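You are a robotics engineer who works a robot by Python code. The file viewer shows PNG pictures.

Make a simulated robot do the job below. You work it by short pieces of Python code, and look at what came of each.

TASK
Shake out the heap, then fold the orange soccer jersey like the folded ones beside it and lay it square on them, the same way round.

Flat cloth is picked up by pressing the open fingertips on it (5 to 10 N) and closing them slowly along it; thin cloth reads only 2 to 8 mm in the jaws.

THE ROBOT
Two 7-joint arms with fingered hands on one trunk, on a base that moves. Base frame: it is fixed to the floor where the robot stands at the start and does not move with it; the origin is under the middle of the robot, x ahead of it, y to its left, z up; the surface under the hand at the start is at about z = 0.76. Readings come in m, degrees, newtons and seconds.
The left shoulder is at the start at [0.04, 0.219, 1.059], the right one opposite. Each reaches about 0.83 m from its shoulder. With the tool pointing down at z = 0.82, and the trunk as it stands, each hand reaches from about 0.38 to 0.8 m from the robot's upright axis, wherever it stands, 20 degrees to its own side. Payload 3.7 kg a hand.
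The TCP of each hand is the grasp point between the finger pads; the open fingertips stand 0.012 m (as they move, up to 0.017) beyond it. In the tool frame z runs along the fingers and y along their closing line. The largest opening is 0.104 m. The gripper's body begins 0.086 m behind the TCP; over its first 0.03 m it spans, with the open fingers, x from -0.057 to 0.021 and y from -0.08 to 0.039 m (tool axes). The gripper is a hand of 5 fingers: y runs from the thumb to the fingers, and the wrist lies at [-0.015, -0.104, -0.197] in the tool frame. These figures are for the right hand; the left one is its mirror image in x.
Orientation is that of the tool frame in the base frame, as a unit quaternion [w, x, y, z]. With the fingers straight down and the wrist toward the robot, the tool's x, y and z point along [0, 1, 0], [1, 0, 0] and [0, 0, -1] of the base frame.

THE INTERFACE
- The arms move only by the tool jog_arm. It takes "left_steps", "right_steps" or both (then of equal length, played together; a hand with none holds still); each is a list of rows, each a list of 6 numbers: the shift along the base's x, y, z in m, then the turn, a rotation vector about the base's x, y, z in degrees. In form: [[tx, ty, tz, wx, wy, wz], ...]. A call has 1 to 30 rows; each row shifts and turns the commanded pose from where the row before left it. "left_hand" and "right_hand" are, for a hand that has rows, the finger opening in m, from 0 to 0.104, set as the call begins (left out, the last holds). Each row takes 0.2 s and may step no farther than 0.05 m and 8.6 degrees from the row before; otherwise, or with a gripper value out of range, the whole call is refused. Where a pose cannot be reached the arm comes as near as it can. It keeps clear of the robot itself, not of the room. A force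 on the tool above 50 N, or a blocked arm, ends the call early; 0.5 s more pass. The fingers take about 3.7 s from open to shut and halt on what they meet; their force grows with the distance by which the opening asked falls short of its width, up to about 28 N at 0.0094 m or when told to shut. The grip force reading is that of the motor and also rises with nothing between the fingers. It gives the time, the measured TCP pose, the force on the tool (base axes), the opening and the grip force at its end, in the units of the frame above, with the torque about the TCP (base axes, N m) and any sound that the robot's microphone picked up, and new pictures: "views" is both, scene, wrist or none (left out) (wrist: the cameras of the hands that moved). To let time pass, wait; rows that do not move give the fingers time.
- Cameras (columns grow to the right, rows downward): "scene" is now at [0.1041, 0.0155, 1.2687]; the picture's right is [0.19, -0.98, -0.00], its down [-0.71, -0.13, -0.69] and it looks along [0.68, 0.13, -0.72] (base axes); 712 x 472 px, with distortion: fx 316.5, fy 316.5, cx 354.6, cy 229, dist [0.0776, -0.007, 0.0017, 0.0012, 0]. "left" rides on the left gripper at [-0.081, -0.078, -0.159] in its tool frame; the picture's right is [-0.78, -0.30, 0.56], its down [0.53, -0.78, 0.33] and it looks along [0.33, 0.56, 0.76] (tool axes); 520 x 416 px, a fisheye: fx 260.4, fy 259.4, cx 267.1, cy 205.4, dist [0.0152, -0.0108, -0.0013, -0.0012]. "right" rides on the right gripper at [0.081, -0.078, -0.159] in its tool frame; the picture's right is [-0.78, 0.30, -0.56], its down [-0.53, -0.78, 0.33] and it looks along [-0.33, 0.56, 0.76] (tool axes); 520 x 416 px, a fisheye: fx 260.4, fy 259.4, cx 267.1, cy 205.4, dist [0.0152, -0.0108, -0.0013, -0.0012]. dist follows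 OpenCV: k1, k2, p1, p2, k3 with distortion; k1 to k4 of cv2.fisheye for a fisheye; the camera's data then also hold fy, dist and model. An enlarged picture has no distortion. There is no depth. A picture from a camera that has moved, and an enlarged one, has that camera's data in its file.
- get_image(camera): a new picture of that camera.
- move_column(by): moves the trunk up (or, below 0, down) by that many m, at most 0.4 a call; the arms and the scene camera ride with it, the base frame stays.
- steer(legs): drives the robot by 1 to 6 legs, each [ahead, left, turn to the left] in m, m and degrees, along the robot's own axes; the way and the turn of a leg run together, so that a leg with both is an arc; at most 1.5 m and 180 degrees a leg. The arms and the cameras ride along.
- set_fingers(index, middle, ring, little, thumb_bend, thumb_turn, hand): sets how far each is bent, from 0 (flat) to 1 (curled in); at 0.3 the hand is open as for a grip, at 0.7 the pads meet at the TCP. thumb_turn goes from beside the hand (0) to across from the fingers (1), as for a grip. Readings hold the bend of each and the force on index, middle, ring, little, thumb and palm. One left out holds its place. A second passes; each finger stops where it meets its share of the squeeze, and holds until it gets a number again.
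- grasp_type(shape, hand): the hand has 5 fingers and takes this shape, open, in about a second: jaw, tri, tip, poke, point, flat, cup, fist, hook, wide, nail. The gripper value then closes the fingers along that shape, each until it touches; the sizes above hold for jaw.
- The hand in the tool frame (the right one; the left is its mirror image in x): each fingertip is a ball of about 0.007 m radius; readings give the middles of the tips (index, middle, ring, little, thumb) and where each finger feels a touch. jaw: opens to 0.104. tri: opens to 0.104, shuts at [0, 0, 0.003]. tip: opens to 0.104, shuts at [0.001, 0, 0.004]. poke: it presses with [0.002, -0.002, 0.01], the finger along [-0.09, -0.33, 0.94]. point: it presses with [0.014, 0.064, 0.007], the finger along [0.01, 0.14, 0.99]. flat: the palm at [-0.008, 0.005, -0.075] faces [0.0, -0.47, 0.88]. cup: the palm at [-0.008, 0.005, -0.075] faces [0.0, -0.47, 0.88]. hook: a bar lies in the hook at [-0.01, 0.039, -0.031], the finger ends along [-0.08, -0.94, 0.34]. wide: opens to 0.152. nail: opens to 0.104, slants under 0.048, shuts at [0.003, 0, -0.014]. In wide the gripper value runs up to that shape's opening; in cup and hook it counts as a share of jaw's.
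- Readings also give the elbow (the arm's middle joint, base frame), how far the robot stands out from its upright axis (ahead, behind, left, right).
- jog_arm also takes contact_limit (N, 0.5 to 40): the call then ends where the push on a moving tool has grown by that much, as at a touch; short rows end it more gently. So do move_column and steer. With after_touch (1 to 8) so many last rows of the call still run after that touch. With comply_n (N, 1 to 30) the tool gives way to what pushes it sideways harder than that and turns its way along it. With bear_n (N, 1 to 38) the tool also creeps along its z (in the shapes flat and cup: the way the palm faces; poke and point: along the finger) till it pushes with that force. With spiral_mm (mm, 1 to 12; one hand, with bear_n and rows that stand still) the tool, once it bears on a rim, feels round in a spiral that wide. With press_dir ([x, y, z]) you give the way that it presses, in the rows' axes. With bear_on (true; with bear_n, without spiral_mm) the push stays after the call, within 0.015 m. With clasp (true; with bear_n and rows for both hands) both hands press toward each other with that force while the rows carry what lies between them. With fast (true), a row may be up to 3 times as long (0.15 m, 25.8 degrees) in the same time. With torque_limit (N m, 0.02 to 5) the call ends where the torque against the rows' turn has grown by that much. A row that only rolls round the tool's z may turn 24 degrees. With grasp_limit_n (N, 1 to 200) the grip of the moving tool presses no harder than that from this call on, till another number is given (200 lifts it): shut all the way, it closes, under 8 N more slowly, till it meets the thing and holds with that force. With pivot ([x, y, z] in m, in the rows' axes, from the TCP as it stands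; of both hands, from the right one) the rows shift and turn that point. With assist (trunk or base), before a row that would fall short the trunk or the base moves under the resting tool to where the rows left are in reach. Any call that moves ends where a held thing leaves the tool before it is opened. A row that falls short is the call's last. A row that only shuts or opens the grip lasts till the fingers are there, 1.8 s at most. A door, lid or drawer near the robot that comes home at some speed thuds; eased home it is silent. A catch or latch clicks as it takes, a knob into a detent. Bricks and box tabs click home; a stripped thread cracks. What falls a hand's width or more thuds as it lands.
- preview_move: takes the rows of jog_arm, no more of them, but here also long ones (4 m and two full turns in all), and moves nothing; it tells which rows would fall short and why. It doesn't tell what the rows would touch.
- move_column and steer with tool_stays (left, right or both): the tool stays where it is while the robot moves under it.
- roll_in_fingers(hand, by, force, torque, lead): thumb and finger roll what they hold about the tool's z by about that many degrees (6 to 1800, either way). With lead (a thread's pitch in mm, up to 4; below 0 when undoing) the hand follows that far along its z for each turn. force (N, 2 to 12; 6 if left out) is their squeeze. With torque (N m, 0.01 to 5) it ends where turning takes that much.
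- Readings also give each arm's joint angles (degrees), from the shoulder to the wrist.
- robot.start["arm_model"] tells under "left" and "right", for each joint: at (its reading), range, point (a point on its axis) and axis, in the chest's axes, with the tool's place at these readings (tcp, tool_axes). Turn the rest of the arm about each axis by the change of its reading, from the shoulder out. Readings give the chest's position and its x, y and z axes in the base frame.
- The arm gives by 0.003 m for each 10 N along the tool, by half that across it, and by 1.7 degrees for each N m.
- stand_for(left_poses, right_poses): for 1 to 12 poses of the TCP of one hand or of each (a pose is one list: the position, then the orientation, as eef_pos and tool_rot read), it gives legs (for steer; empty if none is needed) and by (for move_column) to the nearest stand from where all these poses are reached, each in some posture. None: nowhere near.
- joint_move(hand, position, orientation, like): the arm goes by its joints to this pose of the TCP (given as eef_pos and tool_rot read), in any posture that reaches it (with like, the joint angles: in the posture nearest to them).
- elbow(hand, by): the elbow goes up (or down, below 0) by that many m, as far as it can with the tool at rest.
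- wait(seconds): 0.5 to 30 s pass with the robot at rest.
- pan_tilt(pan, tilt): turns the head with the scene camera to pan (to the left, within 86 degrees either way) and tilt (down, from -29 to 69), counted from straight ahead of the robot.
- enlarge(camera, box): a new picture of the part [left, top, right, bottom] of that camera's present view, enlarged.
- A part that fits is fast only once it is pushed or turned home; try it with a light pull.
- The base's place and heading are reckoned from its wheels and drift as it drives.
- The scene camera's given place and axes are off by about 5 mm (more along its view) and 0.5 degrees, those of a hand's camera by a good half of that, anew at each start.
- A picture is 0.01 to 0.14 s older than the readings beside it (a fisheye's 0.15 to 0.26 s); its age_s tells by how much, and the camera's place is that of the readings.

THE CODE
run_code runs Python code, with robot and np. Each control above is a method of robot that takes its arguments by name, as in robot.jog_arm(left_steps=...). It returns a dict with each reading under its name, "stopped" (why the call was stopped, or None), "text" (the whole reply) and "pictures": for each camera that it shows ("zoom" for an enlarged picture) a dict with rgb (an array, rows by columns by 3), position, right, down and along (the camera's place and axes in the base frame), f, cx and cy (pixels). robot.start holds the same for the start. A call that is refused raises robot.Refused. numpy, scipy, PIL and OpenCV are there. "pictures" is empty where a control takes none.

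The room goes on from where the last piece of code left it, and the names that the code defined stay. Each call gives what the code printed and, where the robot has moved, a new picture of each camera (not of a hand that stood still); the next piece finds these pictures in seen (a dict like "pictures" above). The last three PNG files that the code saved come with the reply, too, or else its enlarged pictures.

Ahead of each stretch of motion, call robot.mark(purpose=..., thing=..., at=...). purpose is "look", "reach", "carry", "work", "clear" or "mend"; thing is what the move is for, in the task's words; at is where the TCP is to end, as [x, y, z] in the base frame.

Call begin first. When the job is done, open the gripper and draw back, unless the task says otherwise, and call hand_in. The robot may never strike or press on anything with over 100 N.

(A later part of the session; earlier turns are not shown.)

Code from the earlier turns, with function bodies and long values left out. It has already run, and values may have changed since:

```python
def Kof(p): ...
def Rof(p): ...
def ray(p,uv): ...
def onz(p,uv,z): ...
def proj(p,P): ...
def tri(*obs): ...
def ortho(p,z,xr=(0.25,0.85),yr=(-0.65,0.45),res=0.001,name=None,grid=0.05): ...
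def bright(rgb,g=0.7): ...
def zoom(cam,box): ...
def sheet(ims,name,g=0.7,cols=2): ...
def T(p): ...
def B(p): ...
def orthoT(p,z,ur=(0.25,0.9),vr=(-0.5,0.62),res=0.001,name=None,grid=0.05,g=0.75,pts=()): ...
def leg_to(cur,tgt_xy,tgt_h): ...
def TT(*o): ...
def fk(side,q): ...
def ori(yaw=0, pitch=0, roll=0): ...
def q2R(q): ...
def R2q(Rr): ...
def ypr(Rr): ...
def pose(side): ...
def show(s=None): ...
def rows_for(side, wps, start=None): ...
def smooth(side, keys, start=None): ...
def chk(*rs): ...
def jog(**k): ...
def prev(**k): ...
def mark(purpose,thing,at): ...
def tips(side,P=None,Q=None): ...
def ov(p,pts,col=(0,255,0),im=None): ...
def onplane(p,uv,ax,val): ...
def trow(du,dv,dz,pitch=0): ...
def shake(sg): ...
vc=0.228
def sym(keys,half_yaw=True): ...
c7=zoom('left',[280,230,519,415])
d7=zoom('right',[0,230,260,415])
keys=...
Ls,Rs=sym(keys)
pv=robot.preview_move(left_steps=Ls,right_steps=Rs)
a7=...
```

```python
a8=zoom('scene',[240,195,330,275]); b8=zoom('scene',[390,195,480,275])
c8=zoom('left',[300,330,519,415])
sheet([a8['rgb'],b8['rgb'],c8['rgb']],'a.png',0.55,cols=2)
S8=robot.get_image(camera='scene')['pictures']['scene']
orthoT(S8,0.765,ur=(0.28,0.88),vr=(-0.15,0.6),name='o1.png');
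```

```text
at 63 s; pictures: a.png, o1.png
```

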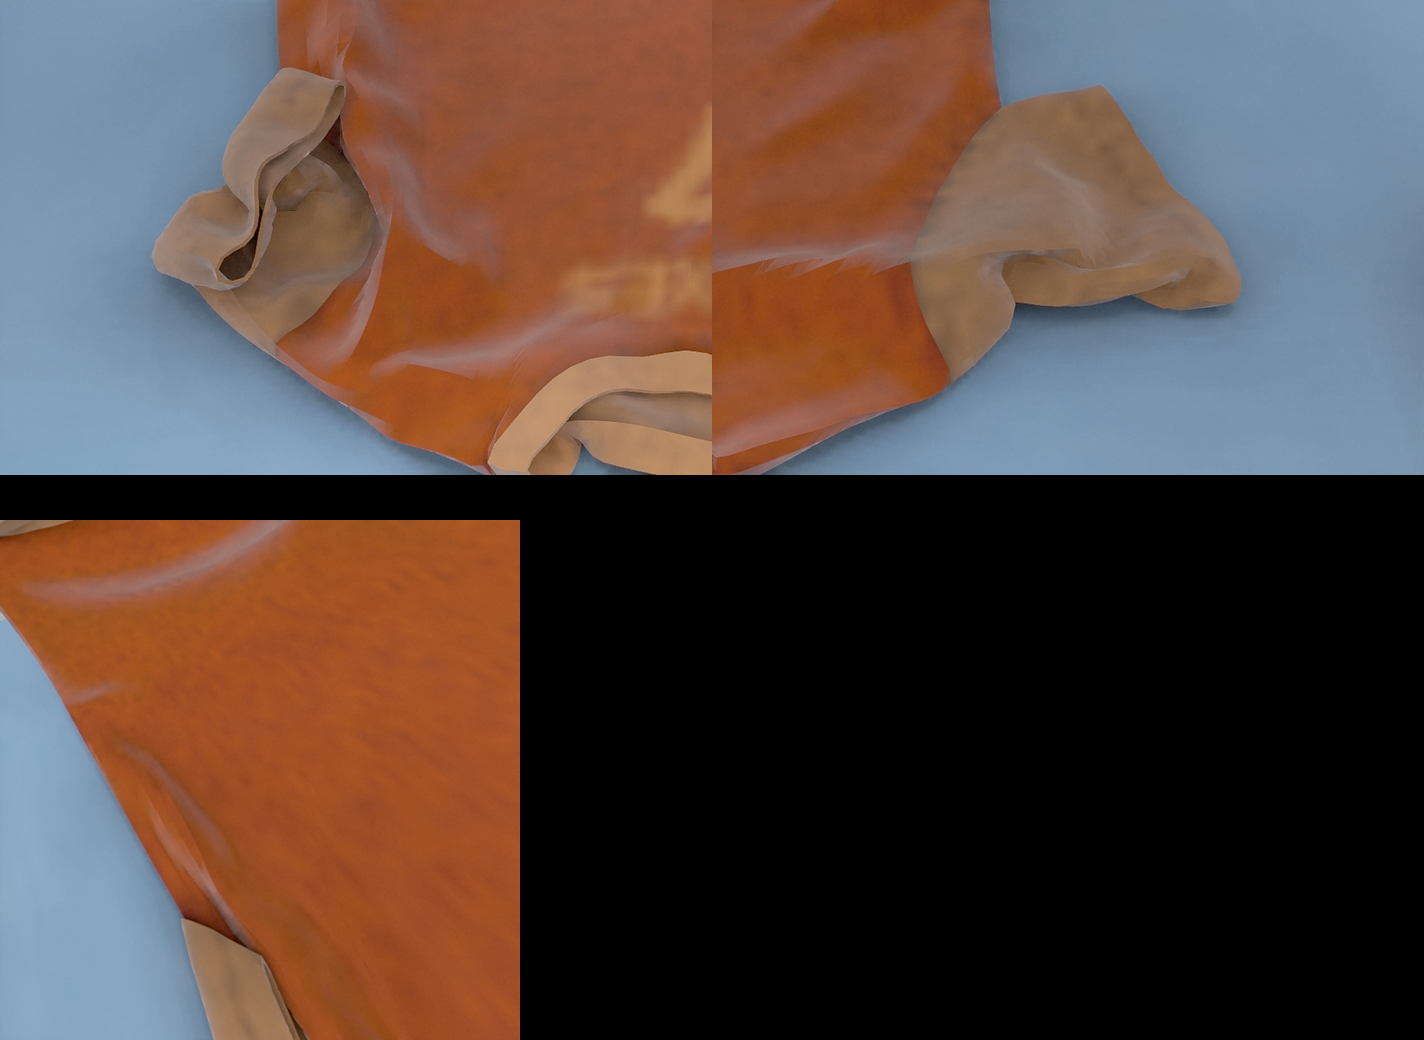

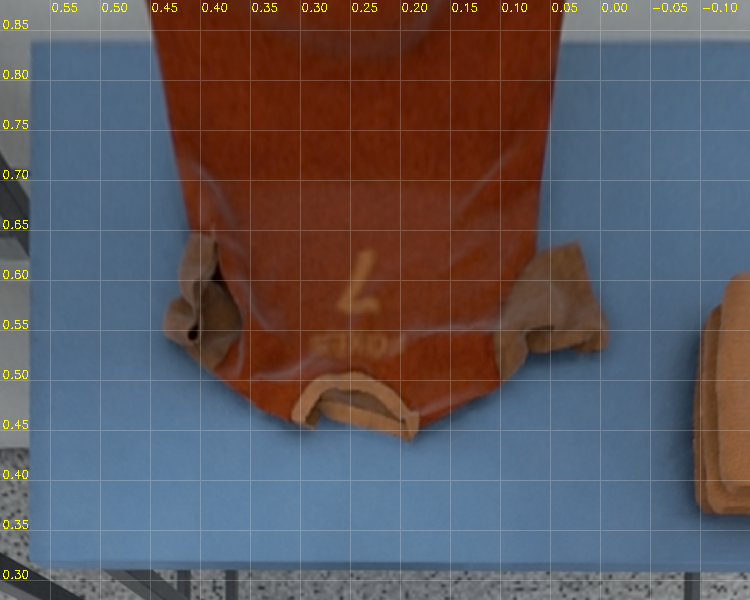

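```python
def sym2(keys):
    L=smooth('left',[(n,(u,c+h,z),(-y,p,0)) for n,u,c,h,z,y,p in keys])
    Rr=smooth('right',[(n,(u,c-h,z),(y,p,0)) for n,u,c,h,z,y,p in keys])
    return L,Rr
keys=[(4,0.73,0.19,0.154,1.05,8,34),(10,0.66,0.21,0.154,1.20,8,44),(16,0.68,0.26,0.154,1.27,8,50)]
Ls,Rs=sym2(keys); chk(Ls,Rs)
pv=robot.preview_move(left_steps=Ls,right_steps=Rs); print(pv['text'][:300])
if pv['text'].startswith('every row'):
    mark('mend','sleeves of the orange soccer jersey',(0.68,0.26+0.154,1.27))
    s=jog(left_steps=Ls,right_steps=Rs)
    a7=zoom('scene',[210,50,480,220])
    c7=zoom('left',[280,230,519,415]); d7=zoom('right',[0,230,260,415])
    sheet([a7['rgb'],c7['rgb'],d7['rgb']],'a.png',0.55,cols=2)
```

```text
rows 16 max step 0.0321 1.9
rows 16 max step 0.0321 1.9
every row is in reach
left fingertips at the last pose, as now bent (base frame): [[0.779, 0.162, 1.27], [0.786, 0.176, 1.268], [0.791, 0.194, 1.27], [0.789, 0.212, 1.28], [0.772, 0.172, 1.259]]
right fingertips at the last pose, as now bent (base frame): [[0.683, -0.117, 1.269], [0.677, -0.133, 1.2
t 66.8 stopped None base [0.0032 0.2159] 0.1999999999999993 chest z 1.0589
  left [0.6808 0.414  1.2708] [-7.7 50.  -0.3] F [ 0.5 -1.  -2.4] w 0.0 ff 27.5 [0.0, 0.0, 0.0, 0.0, 0.1, 0.1] q [94.9, 30.7, -42.8, 79.4, 38.0, -62.6, 28.0]
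  right [0.6812 0.1054 1.2695] [ 7.5 50.1 -0. ] F [ 0.6 -0.2 -1.1] w 0.0 ff 28.5 [0.1, 0.0, 0.1, 0.1, 0.1, 0.0] q [108.2, 27.9, -67.8, 78.7, -141.3, 58.9, -131.1]
at 68 s; pictures: scene, right, left, a.png
```

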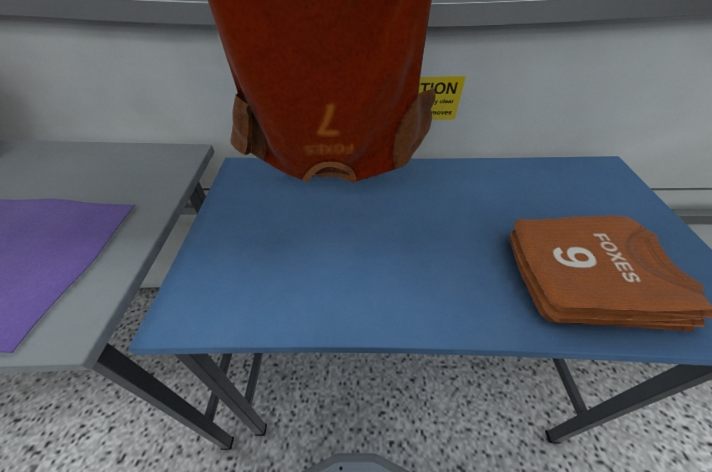

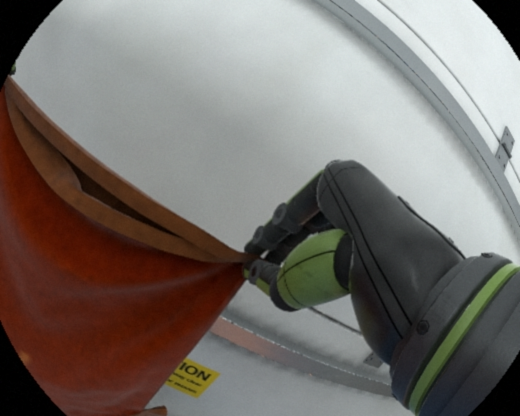

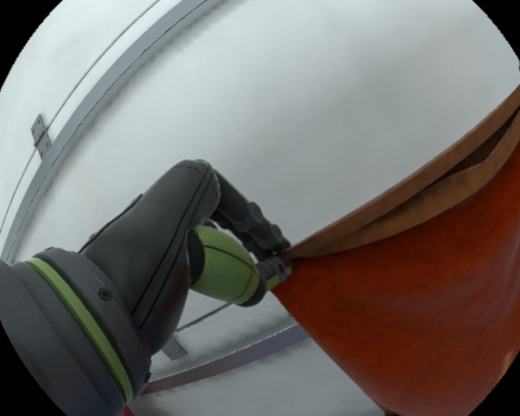

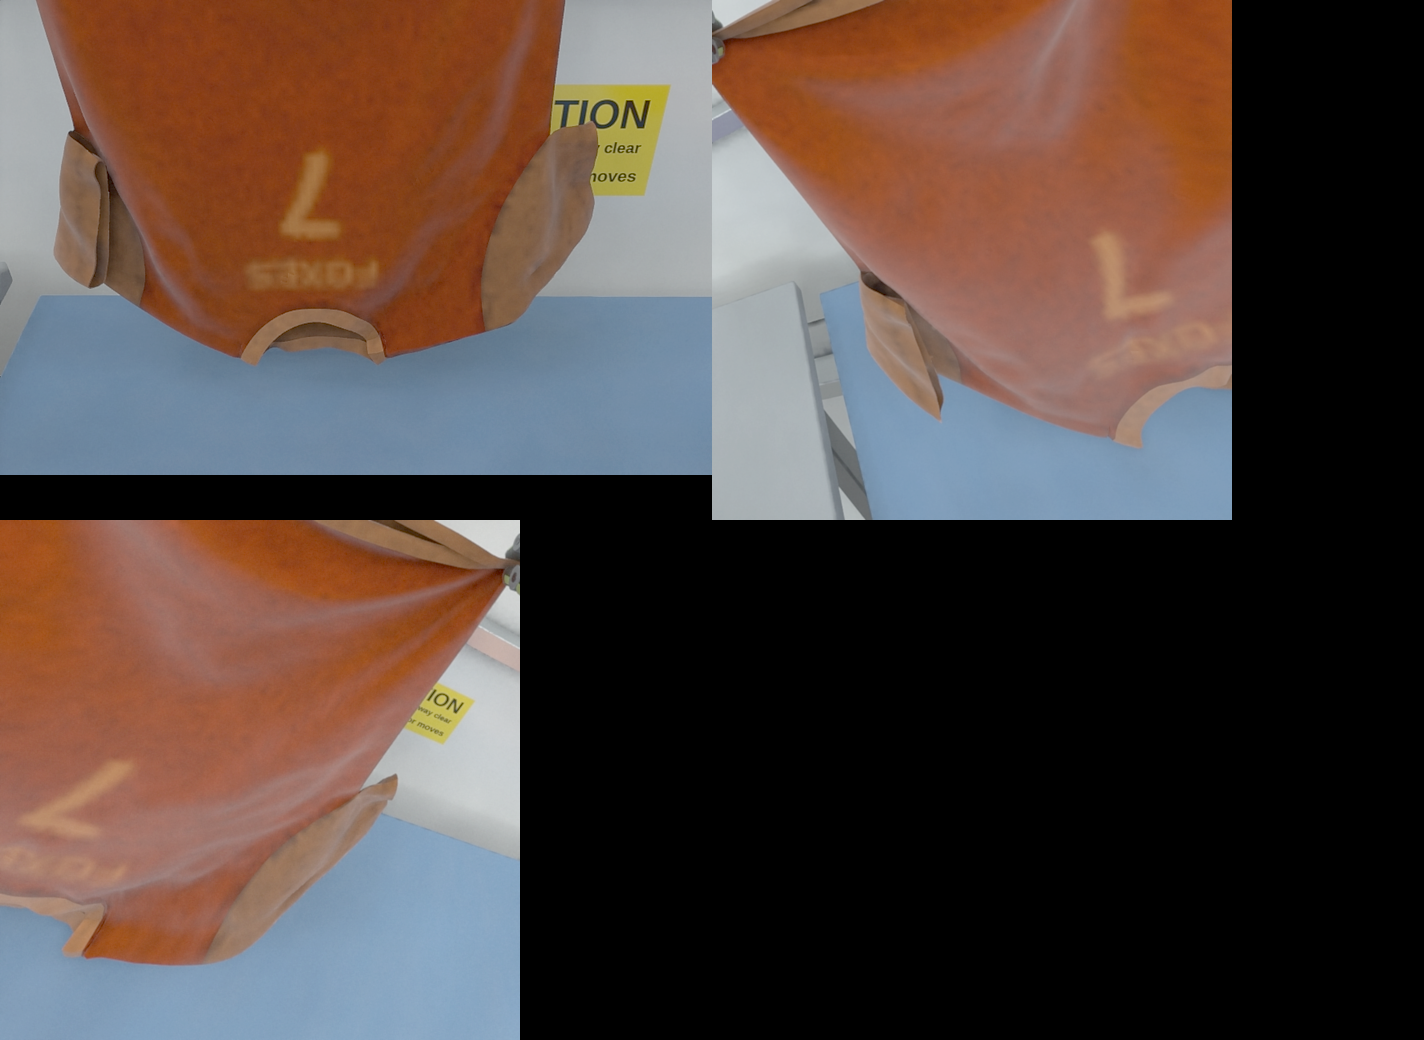

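```python
keys=[(9,0.815,0.355,0.154,1.245,8,56),(13,0.795,0.355,0.154,1.18,8,53),(16,0.765,0.33,0.154,1.14,8,49),(23,0.70,0.18,0.154,1.125,8,42)]
Ls,Rs=sym2(keys); chk(Ls,Rs)
pv=robot.preview_move(left_steps=Ls,right_steps=Rs); print(pv['text'][:400])
if pv['text'].startswith('every row'):
    mark('work','spread the orange soccer jersey',(0.70,0.18+0.154,1.125))
    s=jog(left_steps=Ls,right_steps=Rs)
    a7=zoom('scene',[210,70,480,220])
    c7=zoom('left',[230,230,519,415]); d7=zoom('right',[0,230,260,415])
    sheet([a7['rgb'],c7['rgb'],d7['rgb']],'a.png',0.55,cols=2)
```

```text
rows 23 max step 0.0323 1.5
rows 23 max step 0.0323 1.5
every row is in reach
left fingertips at the last pose, as now bent (base frame): [[0.771, 0.08, 1.123], [0.778, 0.094, 1.122], [0.783, 0.112, 1.124], [0.782, 0.129, 1.135], [0.762, 0.091, 1.115]]
right fingertips at the last pose, as now bent (base frame): [[0.674, -0.198, 1.124], [0.668, -0.214, 1.123], [0.664, -0.23, 1.125], [0.654, -0.244, 1.135], [0.662, -0.2, 1.116]]
t 73.8 stopped None base [0.0032 0.2159] 0.1999999999999993 chest z 1.0584
  left [0.7    0.3335 1.1246] [-8.  41.9  0. ] F [ 0.6 -1.1 -2.1] w 0.0 ff 28.2 [0.1, 0.1, 0.0, 0.0, 0.0, 0.1] q [80.5, 23.7, -45.7, 85.6, 25.1, -65.0, 37.4]
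  right [0.6989 0.0249 1.1252] [ 8.  42.2  0.5] F [ 0.5 -0.2 -0.8] w 0.0 ff 28.3 [0.0, 0.0, 0.0, 0.0, 0.0, 0.0] q [106.9, 43.6, -88.4, 86.9, -136.0, 43.9, -122.9]
at 74 s; pictures: scene, right, left, a.png
```

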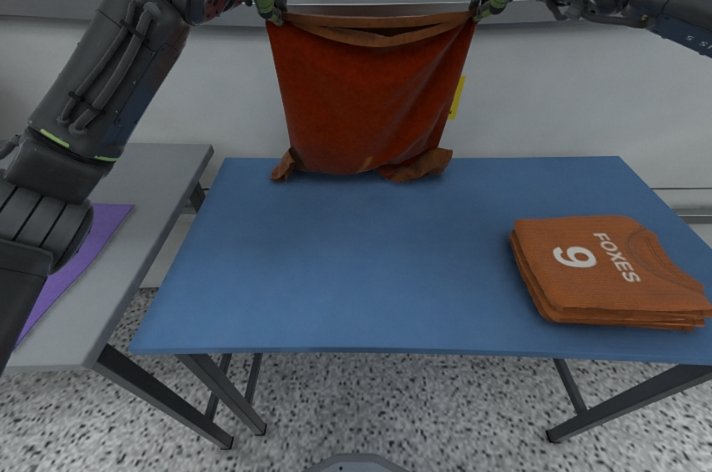

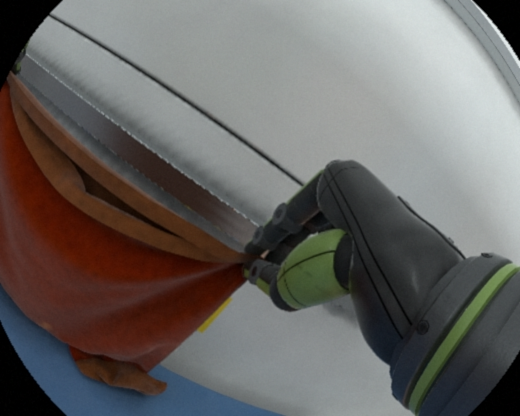

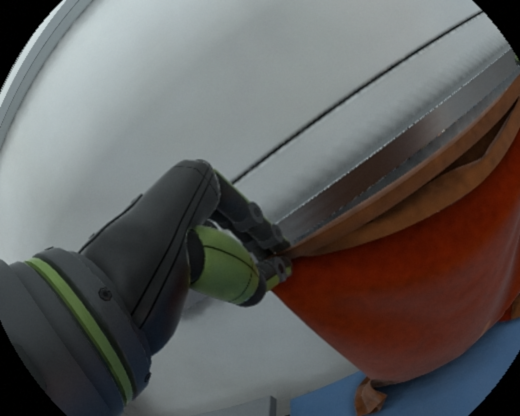

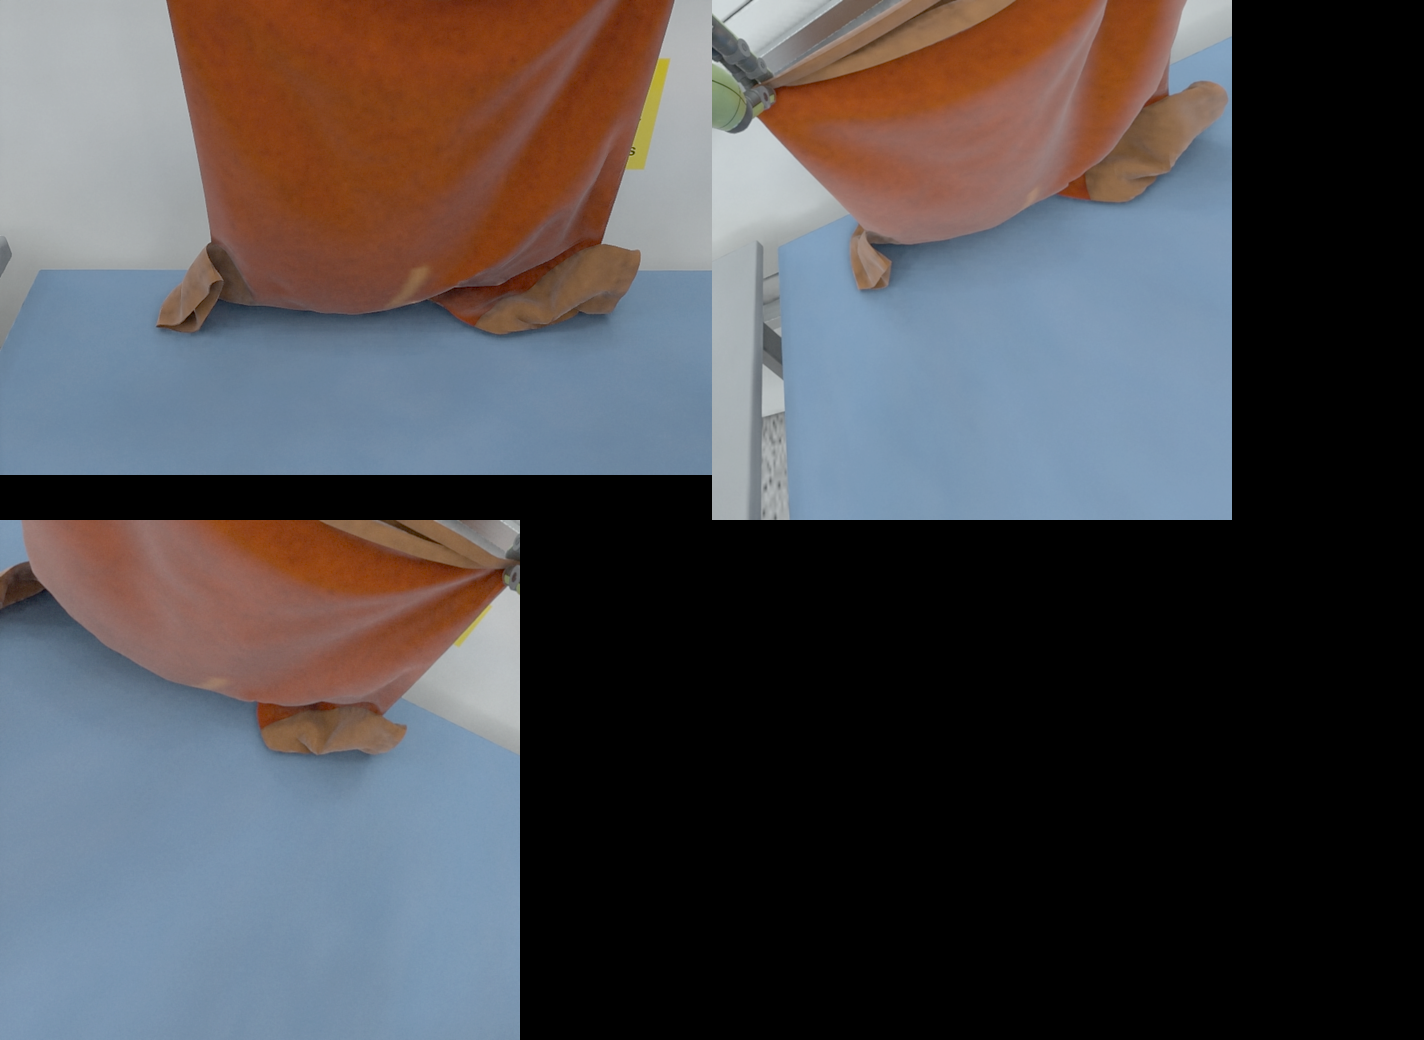

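```python
Ls=smooth('left',[(4,(0.685,0.33,1.125),(-8,42,0)),(9,(0.615,0.33,1.125),(-8,38,0)),(14,(0.56,0.34,1.095),(-8,34,0))])
Rs=smooth('right',[(4,(0.685,0.028,1.19),(8,44,0)),(9,(0.605,0.026,1.175),(8,40,0)),(14,(0.555,0.032,1.10),(8,34,0))])
chk(Ls,Rs)
pv=robot.preview_move(left_steps=Ls,right_steps=Rs); print(pv['text'][:400])
if pv['text'].startswith('every row'):
    mark('work','spread the orange soccer jersey',(0.56,0.34,1.095))
    s=jog(left_steps=Ls,right_steps=Rs)
    a7=zoom('scene',[230,90,520,260])
    c7=zoom('left',[230,200,519,415]); d7=zoom('right',[0,200,290,415])
    sheet([a7['rgb'],c7['rgb'],d7['rgb']],'a.png',0.55,cols=2)
```

```text
rows 14 max step 0.0165 1.1
rows 14 max step 0.0241 1.4
every row is in reach
left fingertips at the last pose, as now bent (base frame): [[0.64, 0.132, 1.093], [0.647, 0.146, 1.091], [0.653, 0.164, 1.094], [0.653, 0.18, 1.106], [0.632, 0.143, 1.087]]
right fingertips at the last pose, as now bent (base frame): [[0.54, -0.144, 1.098], [0.534, -0.16, 1.097], [0.53, -0.177, 1.1], [0.521, -0.19, 1.111], [0.527, -0.146, 1.092]]
t 78.2 stopped None base [0.0032 0.2159] 0.1999999999999993 chest z 1.0593
  left [0.5596 0.34   1.0956] [-8.  34.2  0.2] F [ 0.7 -1.1 -1.5] w 0.0 ff 27.8 [0.0, 0.0, 0.0, 0.0, 0.0, 0.0] q [75.9, 32.6, -42.2, 116.4, 32.1, -90.5, 46.2]
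  right [0.5546 0.0333 1.1002] [ 7.6 33.6 -0.1] F [ 0.5 -0.2 -0.5] w 0.0 ff 28.4 [0.1, 0.0, 0.0, 0.1, 0.0, 0.0] q [113.7, 56.2, -88.3, 117.7, -129.1, 64.3, -115.1]
at 79 s; pictures: scene, right, left, a.png
```

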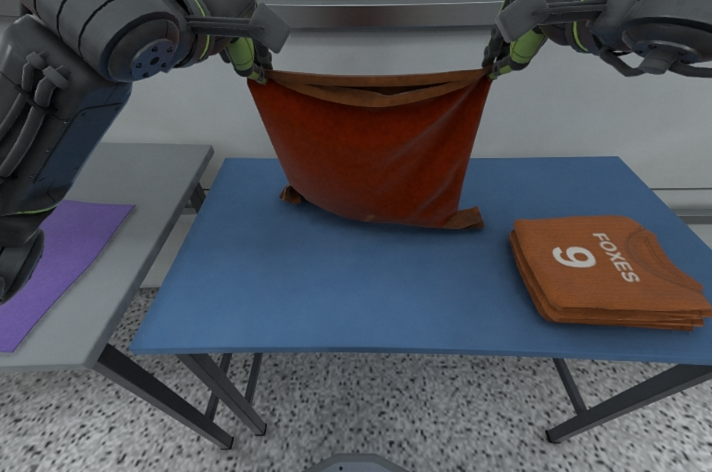

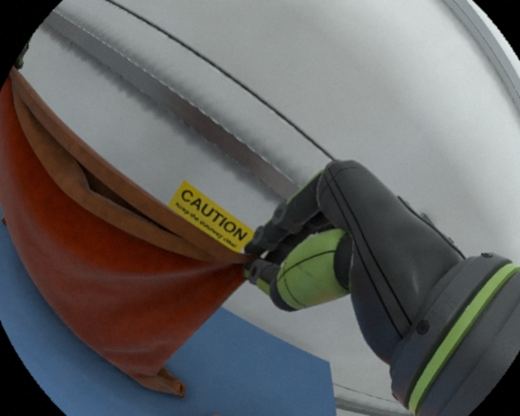

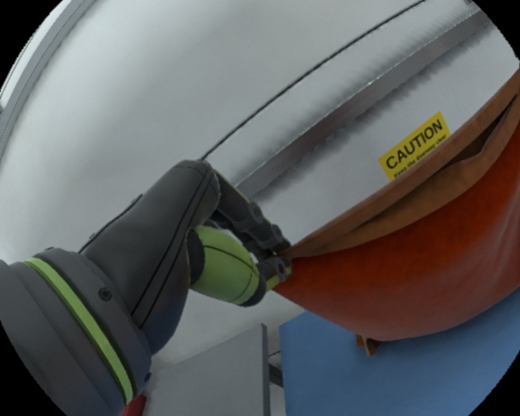

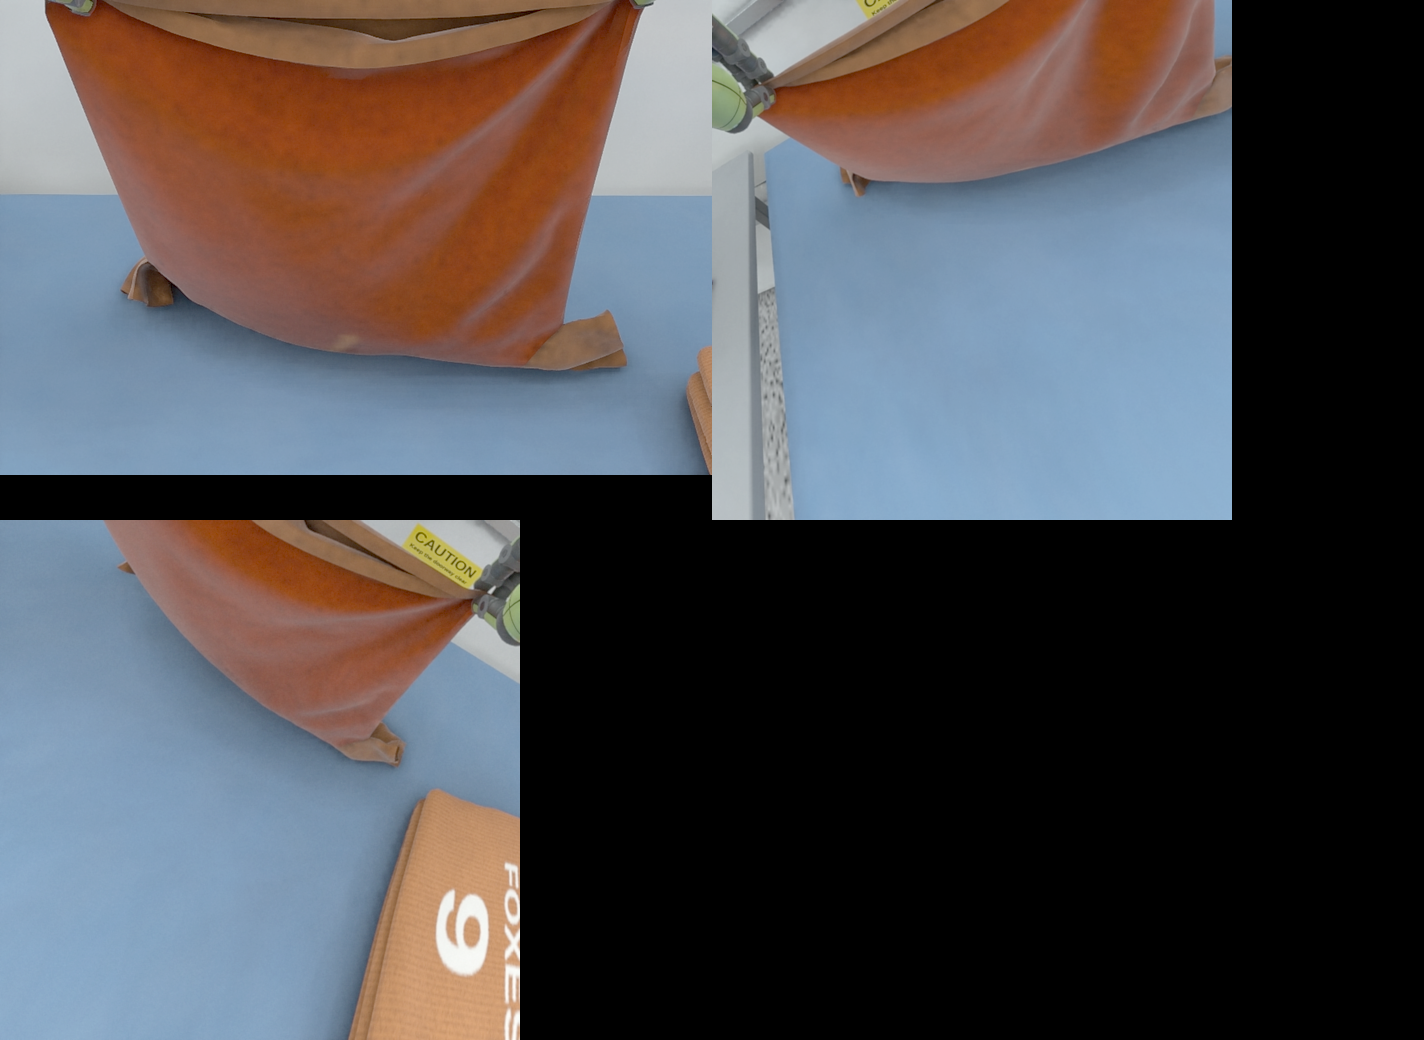

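```python
for n,uv in [('L sleeve',(160,303)),('R sleeve',(625,365)),('R seam',(530,365)),('mid',(350,352))]: print(n,onplane(a7,uv,2,0.765))
keys=[(7,0.44,0.20,0.154,0.97,14,18),(13,0.36,0.21,0.154,0.85,20,3)]
Ls,Rs=sym2(keys); chk(Ls,Rs)
pv=robot.preview_move(left_steps=Ls,right_steps=Rs); print(pv['text'][:400])
if pv['text'].startswith('every row'):
    mark('work','spread the orange soccer jersey',(0.36,0.364,0.85))
    s=jog(left_steps=Ls,right_steps=Rs)
    S9=robot.get_image(camera='scene')['pictures']['scene']
    orthoT(S9,0.765,ur=(0.28,0.88),vr=(-0.15,0.6),name='o1.png');
```

```text
L sleeve [0.6617 0.3576 0.765 ]
R sleeve [ 0.5823 -0.0593  0.765 ]
R seam [0.5821 0.0237 0.765 ]
mid [0.5976 0.1805 0.765 ]
rows 13 max step 0.0255 2.8
rows 13 max step 0.0253 2.8
left hand would fall short: row 11, 12, 13 (row 11: joint 4 at its end (1 is at the shoulder); short by 0.014 m and 1.0 degrees; the last pose is in reach with the trunk moved by -0.1 m; with assist the robot looks for a place from which the rows are in reach)
right hand would fall short: row 11, 12, 13 (row 11: joint 4 at its end (1 is at the shoulder); short by 0.024 m and 2.0 degrees; the last
at 79 s; pictures: scene
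```

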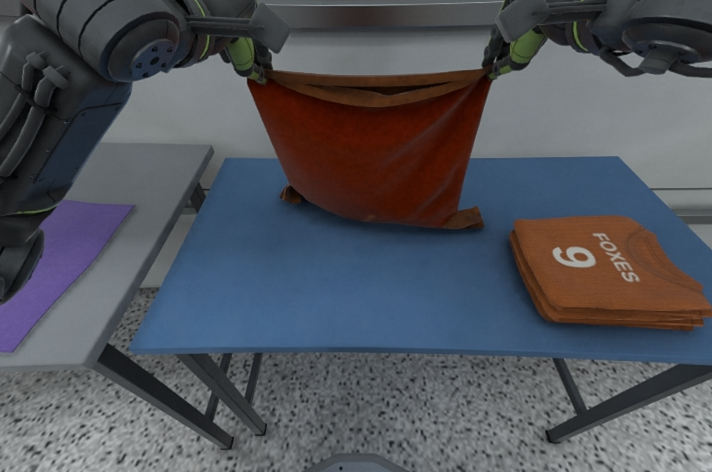

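```python
keys=[(7,0.44,0.20,0.154,0.97,20,10),(13,0.355,0.21,0.154,0.84,30,-10)]
Ls,Rs=sym2(keys); chk(Ls,Rs)
pv=robot.preview_move(left_steps=Ls,right_steps=Rs); print(pv['text'][:400])
if pv['text'].startswith('every row'):
    mark('work','spread the orange soccer jersey',(0.355,0.364,0.84))
    s=jog(left_steps=Ls,right_steps=Rs)
    S9=robot.get_image(camera='scene')['pictures']['scene']
    orthoT(S9,0.765,ur=(0.28,0.88),vr=(-0.15,0.6),name='o1.png');
```

```text
rows 13 max step 0.0266 3.9
rows 13 max step 0.0265 3.8
every row is in reach
left fingertips at the last pose, as now bent (base frame): [[0.45, 0.224, 0.835], [0.461, 0.235, 0.834], [0.475, 0.247, 0.838], [0.488, 0.254, 0.852], [0.446, 0.238, 0.84]]
right fingertips at the last pose, as now bent (base frame): [[0.354, -0.057, 0.836], [0.355, -0.074, 0.837], [0.36, -0.09, 0.84], [0.366, -0.104, 0.852], [0.342, -0.064, 0.84]]
t 82.5 stopped None base [0.0032 0.2159] 0.1999999999999993 chest z 1.0585
  left [0.355  0.3645 0.8397] [-30.2 -10.4  -0.3] F [ 0.2 -0.3  0.7] w 0.0 ff 28.2 [0.1, 0.0, 0.0, 0.1, 0.1, 0.1] q [49.3, 48.0, -44.9, 136.8, 61.1, -96.9, 40.2]
  right [0.3556 0.0561 0.8404] [ 30.2 -10.   -0.1] F [-0.1  0.3 -0.1] w 0.0 ff 28.0 [0.0, 0.0, 0.0, 0.0, 0.0, 0.0] q [100.0, 60.6, -102.4, 137.3, -110.5, 66.0, -128.4]
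at 83 s; pictures: scene, right, left, o1.png
```

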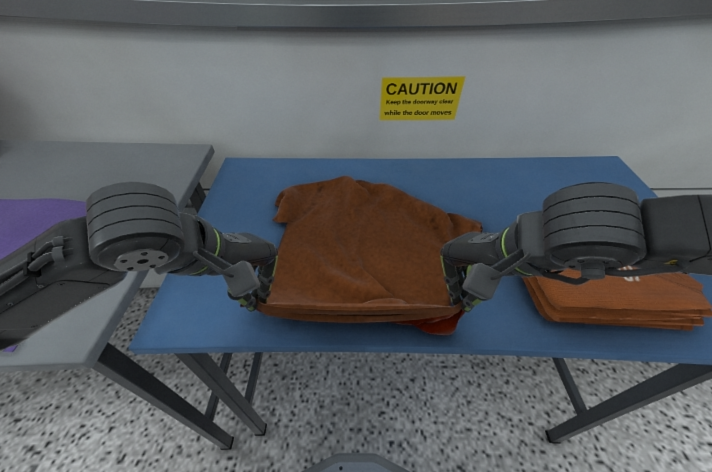

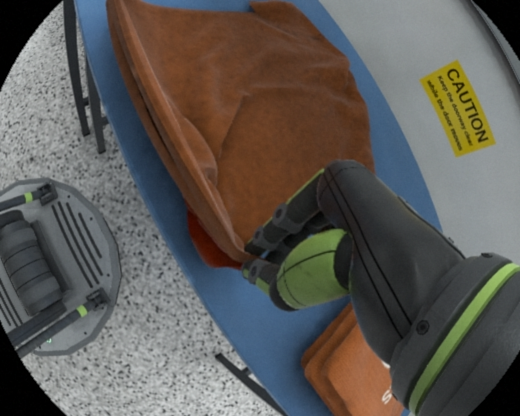

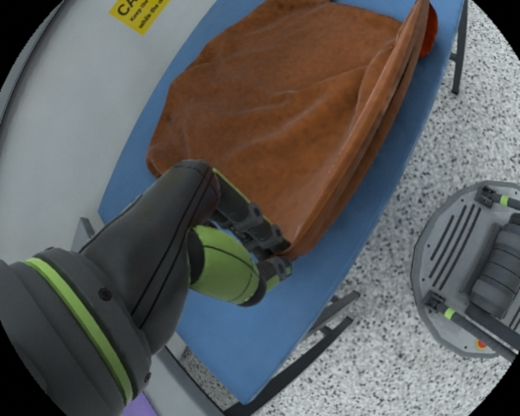

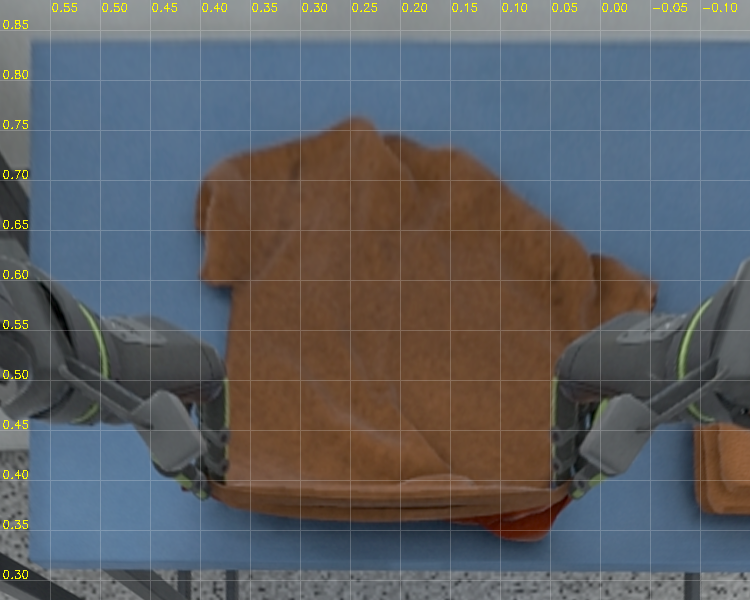

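```python
a9=zoom('scene',[265,165,385,245]); b9=zoom('scene',[375,170,495,250])
c9=zoom('left',[130,0,330,190]); d9=zoom('right',[230,0,400,190])
sheet([a9['rgb'],b9['rgb'],c9['rgb'],d9['rgb']],'a.png',0.6,cols=2)
```

```text
at 83 s; pictures: a.png
```

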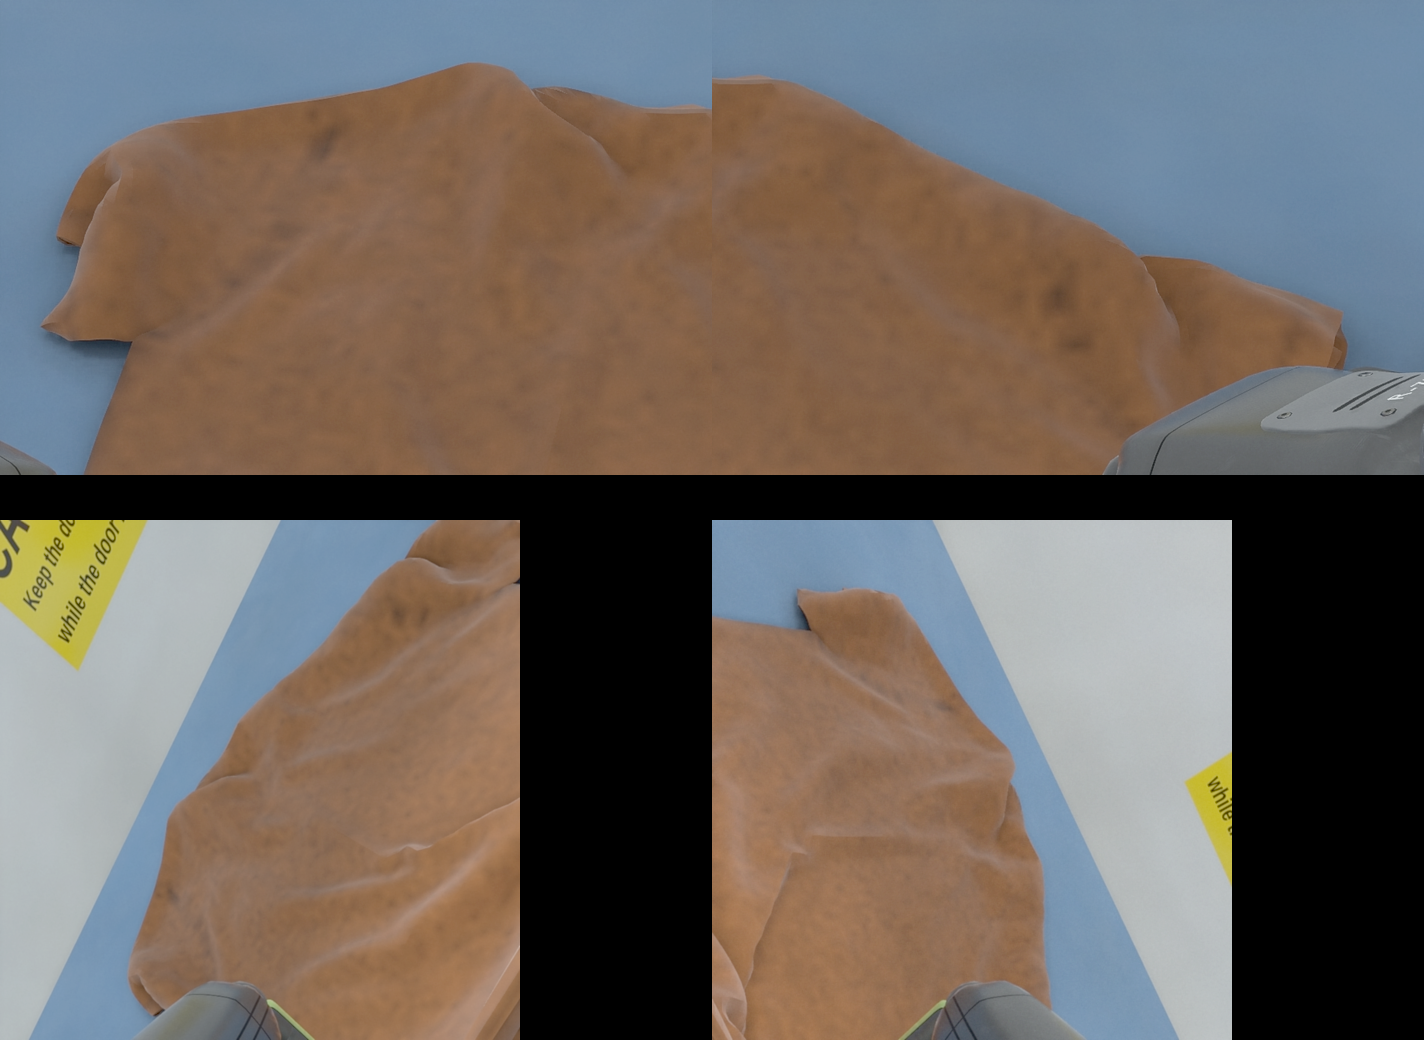

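```python
for yw,pt in [(30,-25),(45,-25),(20,-30)]:
    Ls=smooth('left',[(7,(0.322,0.362,0.787),(-30,-15,0))])
    Rs=smooth('right',[(7,(0.27,0.060,0.785),(yw,pt,0))])
    pv=robot.preview_move(left_steps=Ls,right_steps=Rs); print(yw,pt,pv['text'][:330].split('fingertips')[0])
```

```text
30 -25 every row is in reach
left 
45 -25 every row is in reach
left 
20 -30 every row is in reach
left
at 83 s; pictures: scene
```

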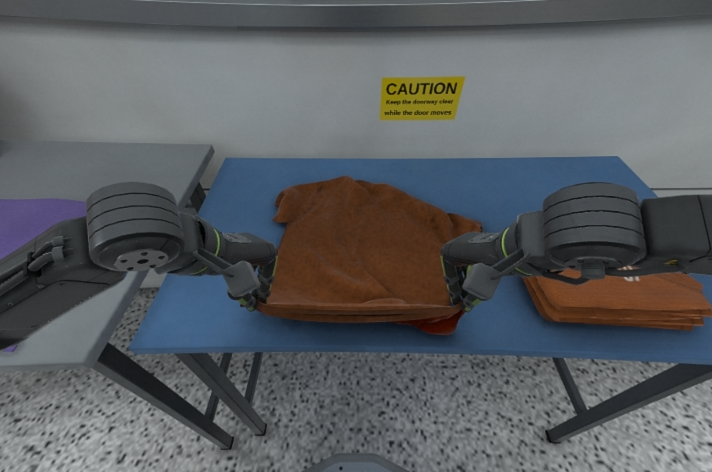

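```python
Ls=smooth('left',[(7,(0.322,0.362,0.787),(-30,-15,0))])
Rs=smooth('right',[(7,(0.268,0.060,0.785),(30,-25,0))])
mark('work','spread the orange soccer jersey',(0.322,0.362,0.787))
s=jog(left_steps=Ls,right_steps=Rs)
mark('clear','hem of the orange soccer jersey',(0.36,0.43,0.86))
Ls=smooth('left',[(4,(0.318,0.362,0.787),None),(7,(0.325,0.385,0.82),(-30,-16,0)),(13,(0.48,0.47,0.88),(-40,0,0))])
Rs=smooth('right',[(4,(0.266,0.060,0.785),None),(7,(0.275,0.04,0.82),(30,-26,0)),(13,(0.44,-0.02,0.89),(40,-3,0))])
chk(Ls,Rs)
pv=robot.preview_move(left_steps=Ls,right_steps=Rs); print(pv['text'][:330].split('fingertips')[0])
if pv['text'].startswith('every row'):
    s=jog(left_steps=Ls,right_steps=Rs,left_hand=0.03,right_hand=0.03)
    S9=robot.get_image(camera='scene')['pictures']['scene']
    orthoT(S9,0.765,ur=(0.22,0.85),vr=(-0.15,0.6),name='o1.png');
```

```text
t 84.4 stopped None base [0.0032 0.2159] 0.1999999999999993 chest z 1.059
  left [0.3217 0.3622 0.7869] [-29.9 -14.8   0.4] F [-0.2 -0.5  0.6] w 0.0 ff 28.1 [0.1, 0.0, 0.0, 0.0, 0.0, 0.0] q [42.3, 48.2, -51.1, 139.4, 53.2, -96.0, 42.4]
  right [0.2677 0.0596 0.785 ] [ 30.1 -24.7   0. ] F [0.3 0.2 0.2] w 0.0 ff 28.6 [0.0, 0.0, 0.0, 0.0, 0.0, 0.0] q [94.3, 53.6, -108.7, 143.4, -111.9, 73.0, -116.9]
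rows 13 max step 0.0446 5.2
rows 13 max step 0.0451 6.9
every row is in reach
left 
t 87.6 stopped None base [0.0032 0.2159] 0.1999999999999993 chest z 1.0584
  left [0.4813 0.4703 0.8797] [-40.1  -0.3  -0.4] F [0.  0.  0.3] w 0.0283 ff 0.1 [0.1, 0.0, 0.1, 0.0, 0.0, 0.1] q [49.6, 57.5, -33.0, 109.2, 77.7, -79.1, -1.9]
  right [ 0.4405 -0.0201  0.89  ] [40.3 -3.5  0.2] F [ 0.2 -0.3 -0.2] w 0.0307 ff 0.1 [0.0, 0.1, 0.0, 0.0, 0.0, 0.0] q [103.3, 70.3, -98.5, 118.0, -88.8, 58.2, -171.4]
at 88 s; pictures: scene, right, left, o1.png
```

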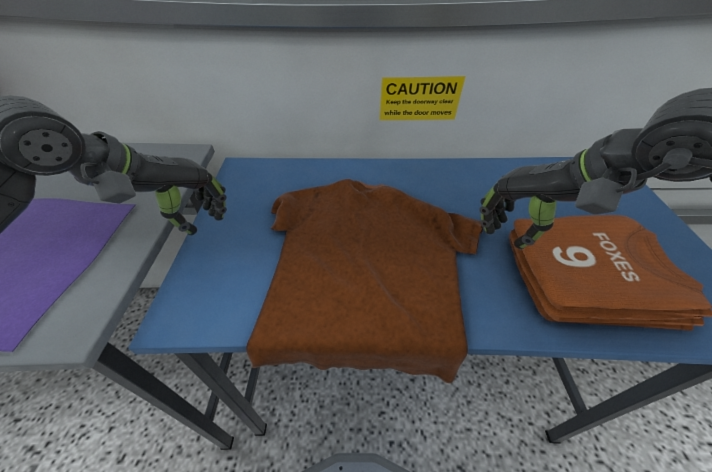

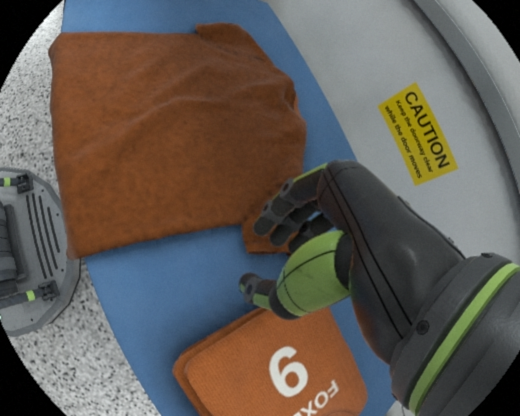

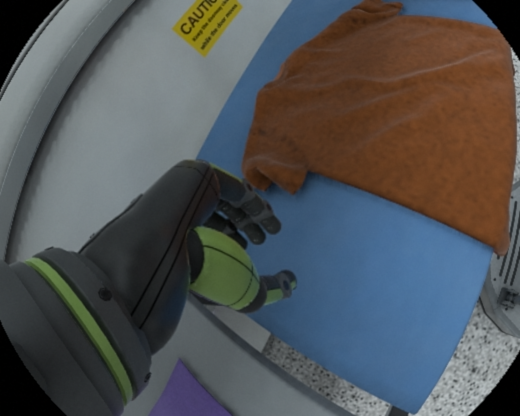

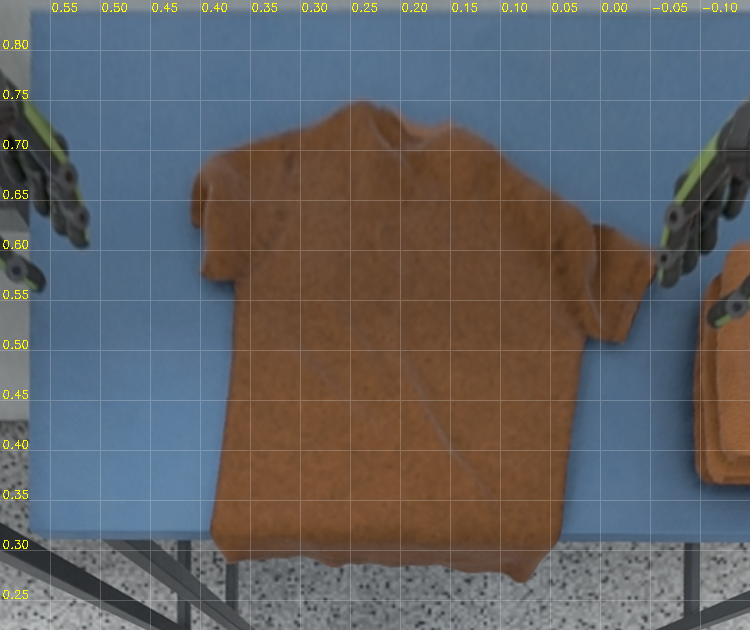

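```python
a9=zoom('scene',[258,180,328,245]); b9=zoom('scene',[425,200,495,265])
c9=zoom('left',[235,125,325,215]); d9=zoom('right',[225,185,315,275])
sheet([a9['rgb'],b9['rgb'],c9['rgb'],d9['rgb']],'a.png',0.55,cols=2)
```

```text
at 88 s; pictures: a.png
```

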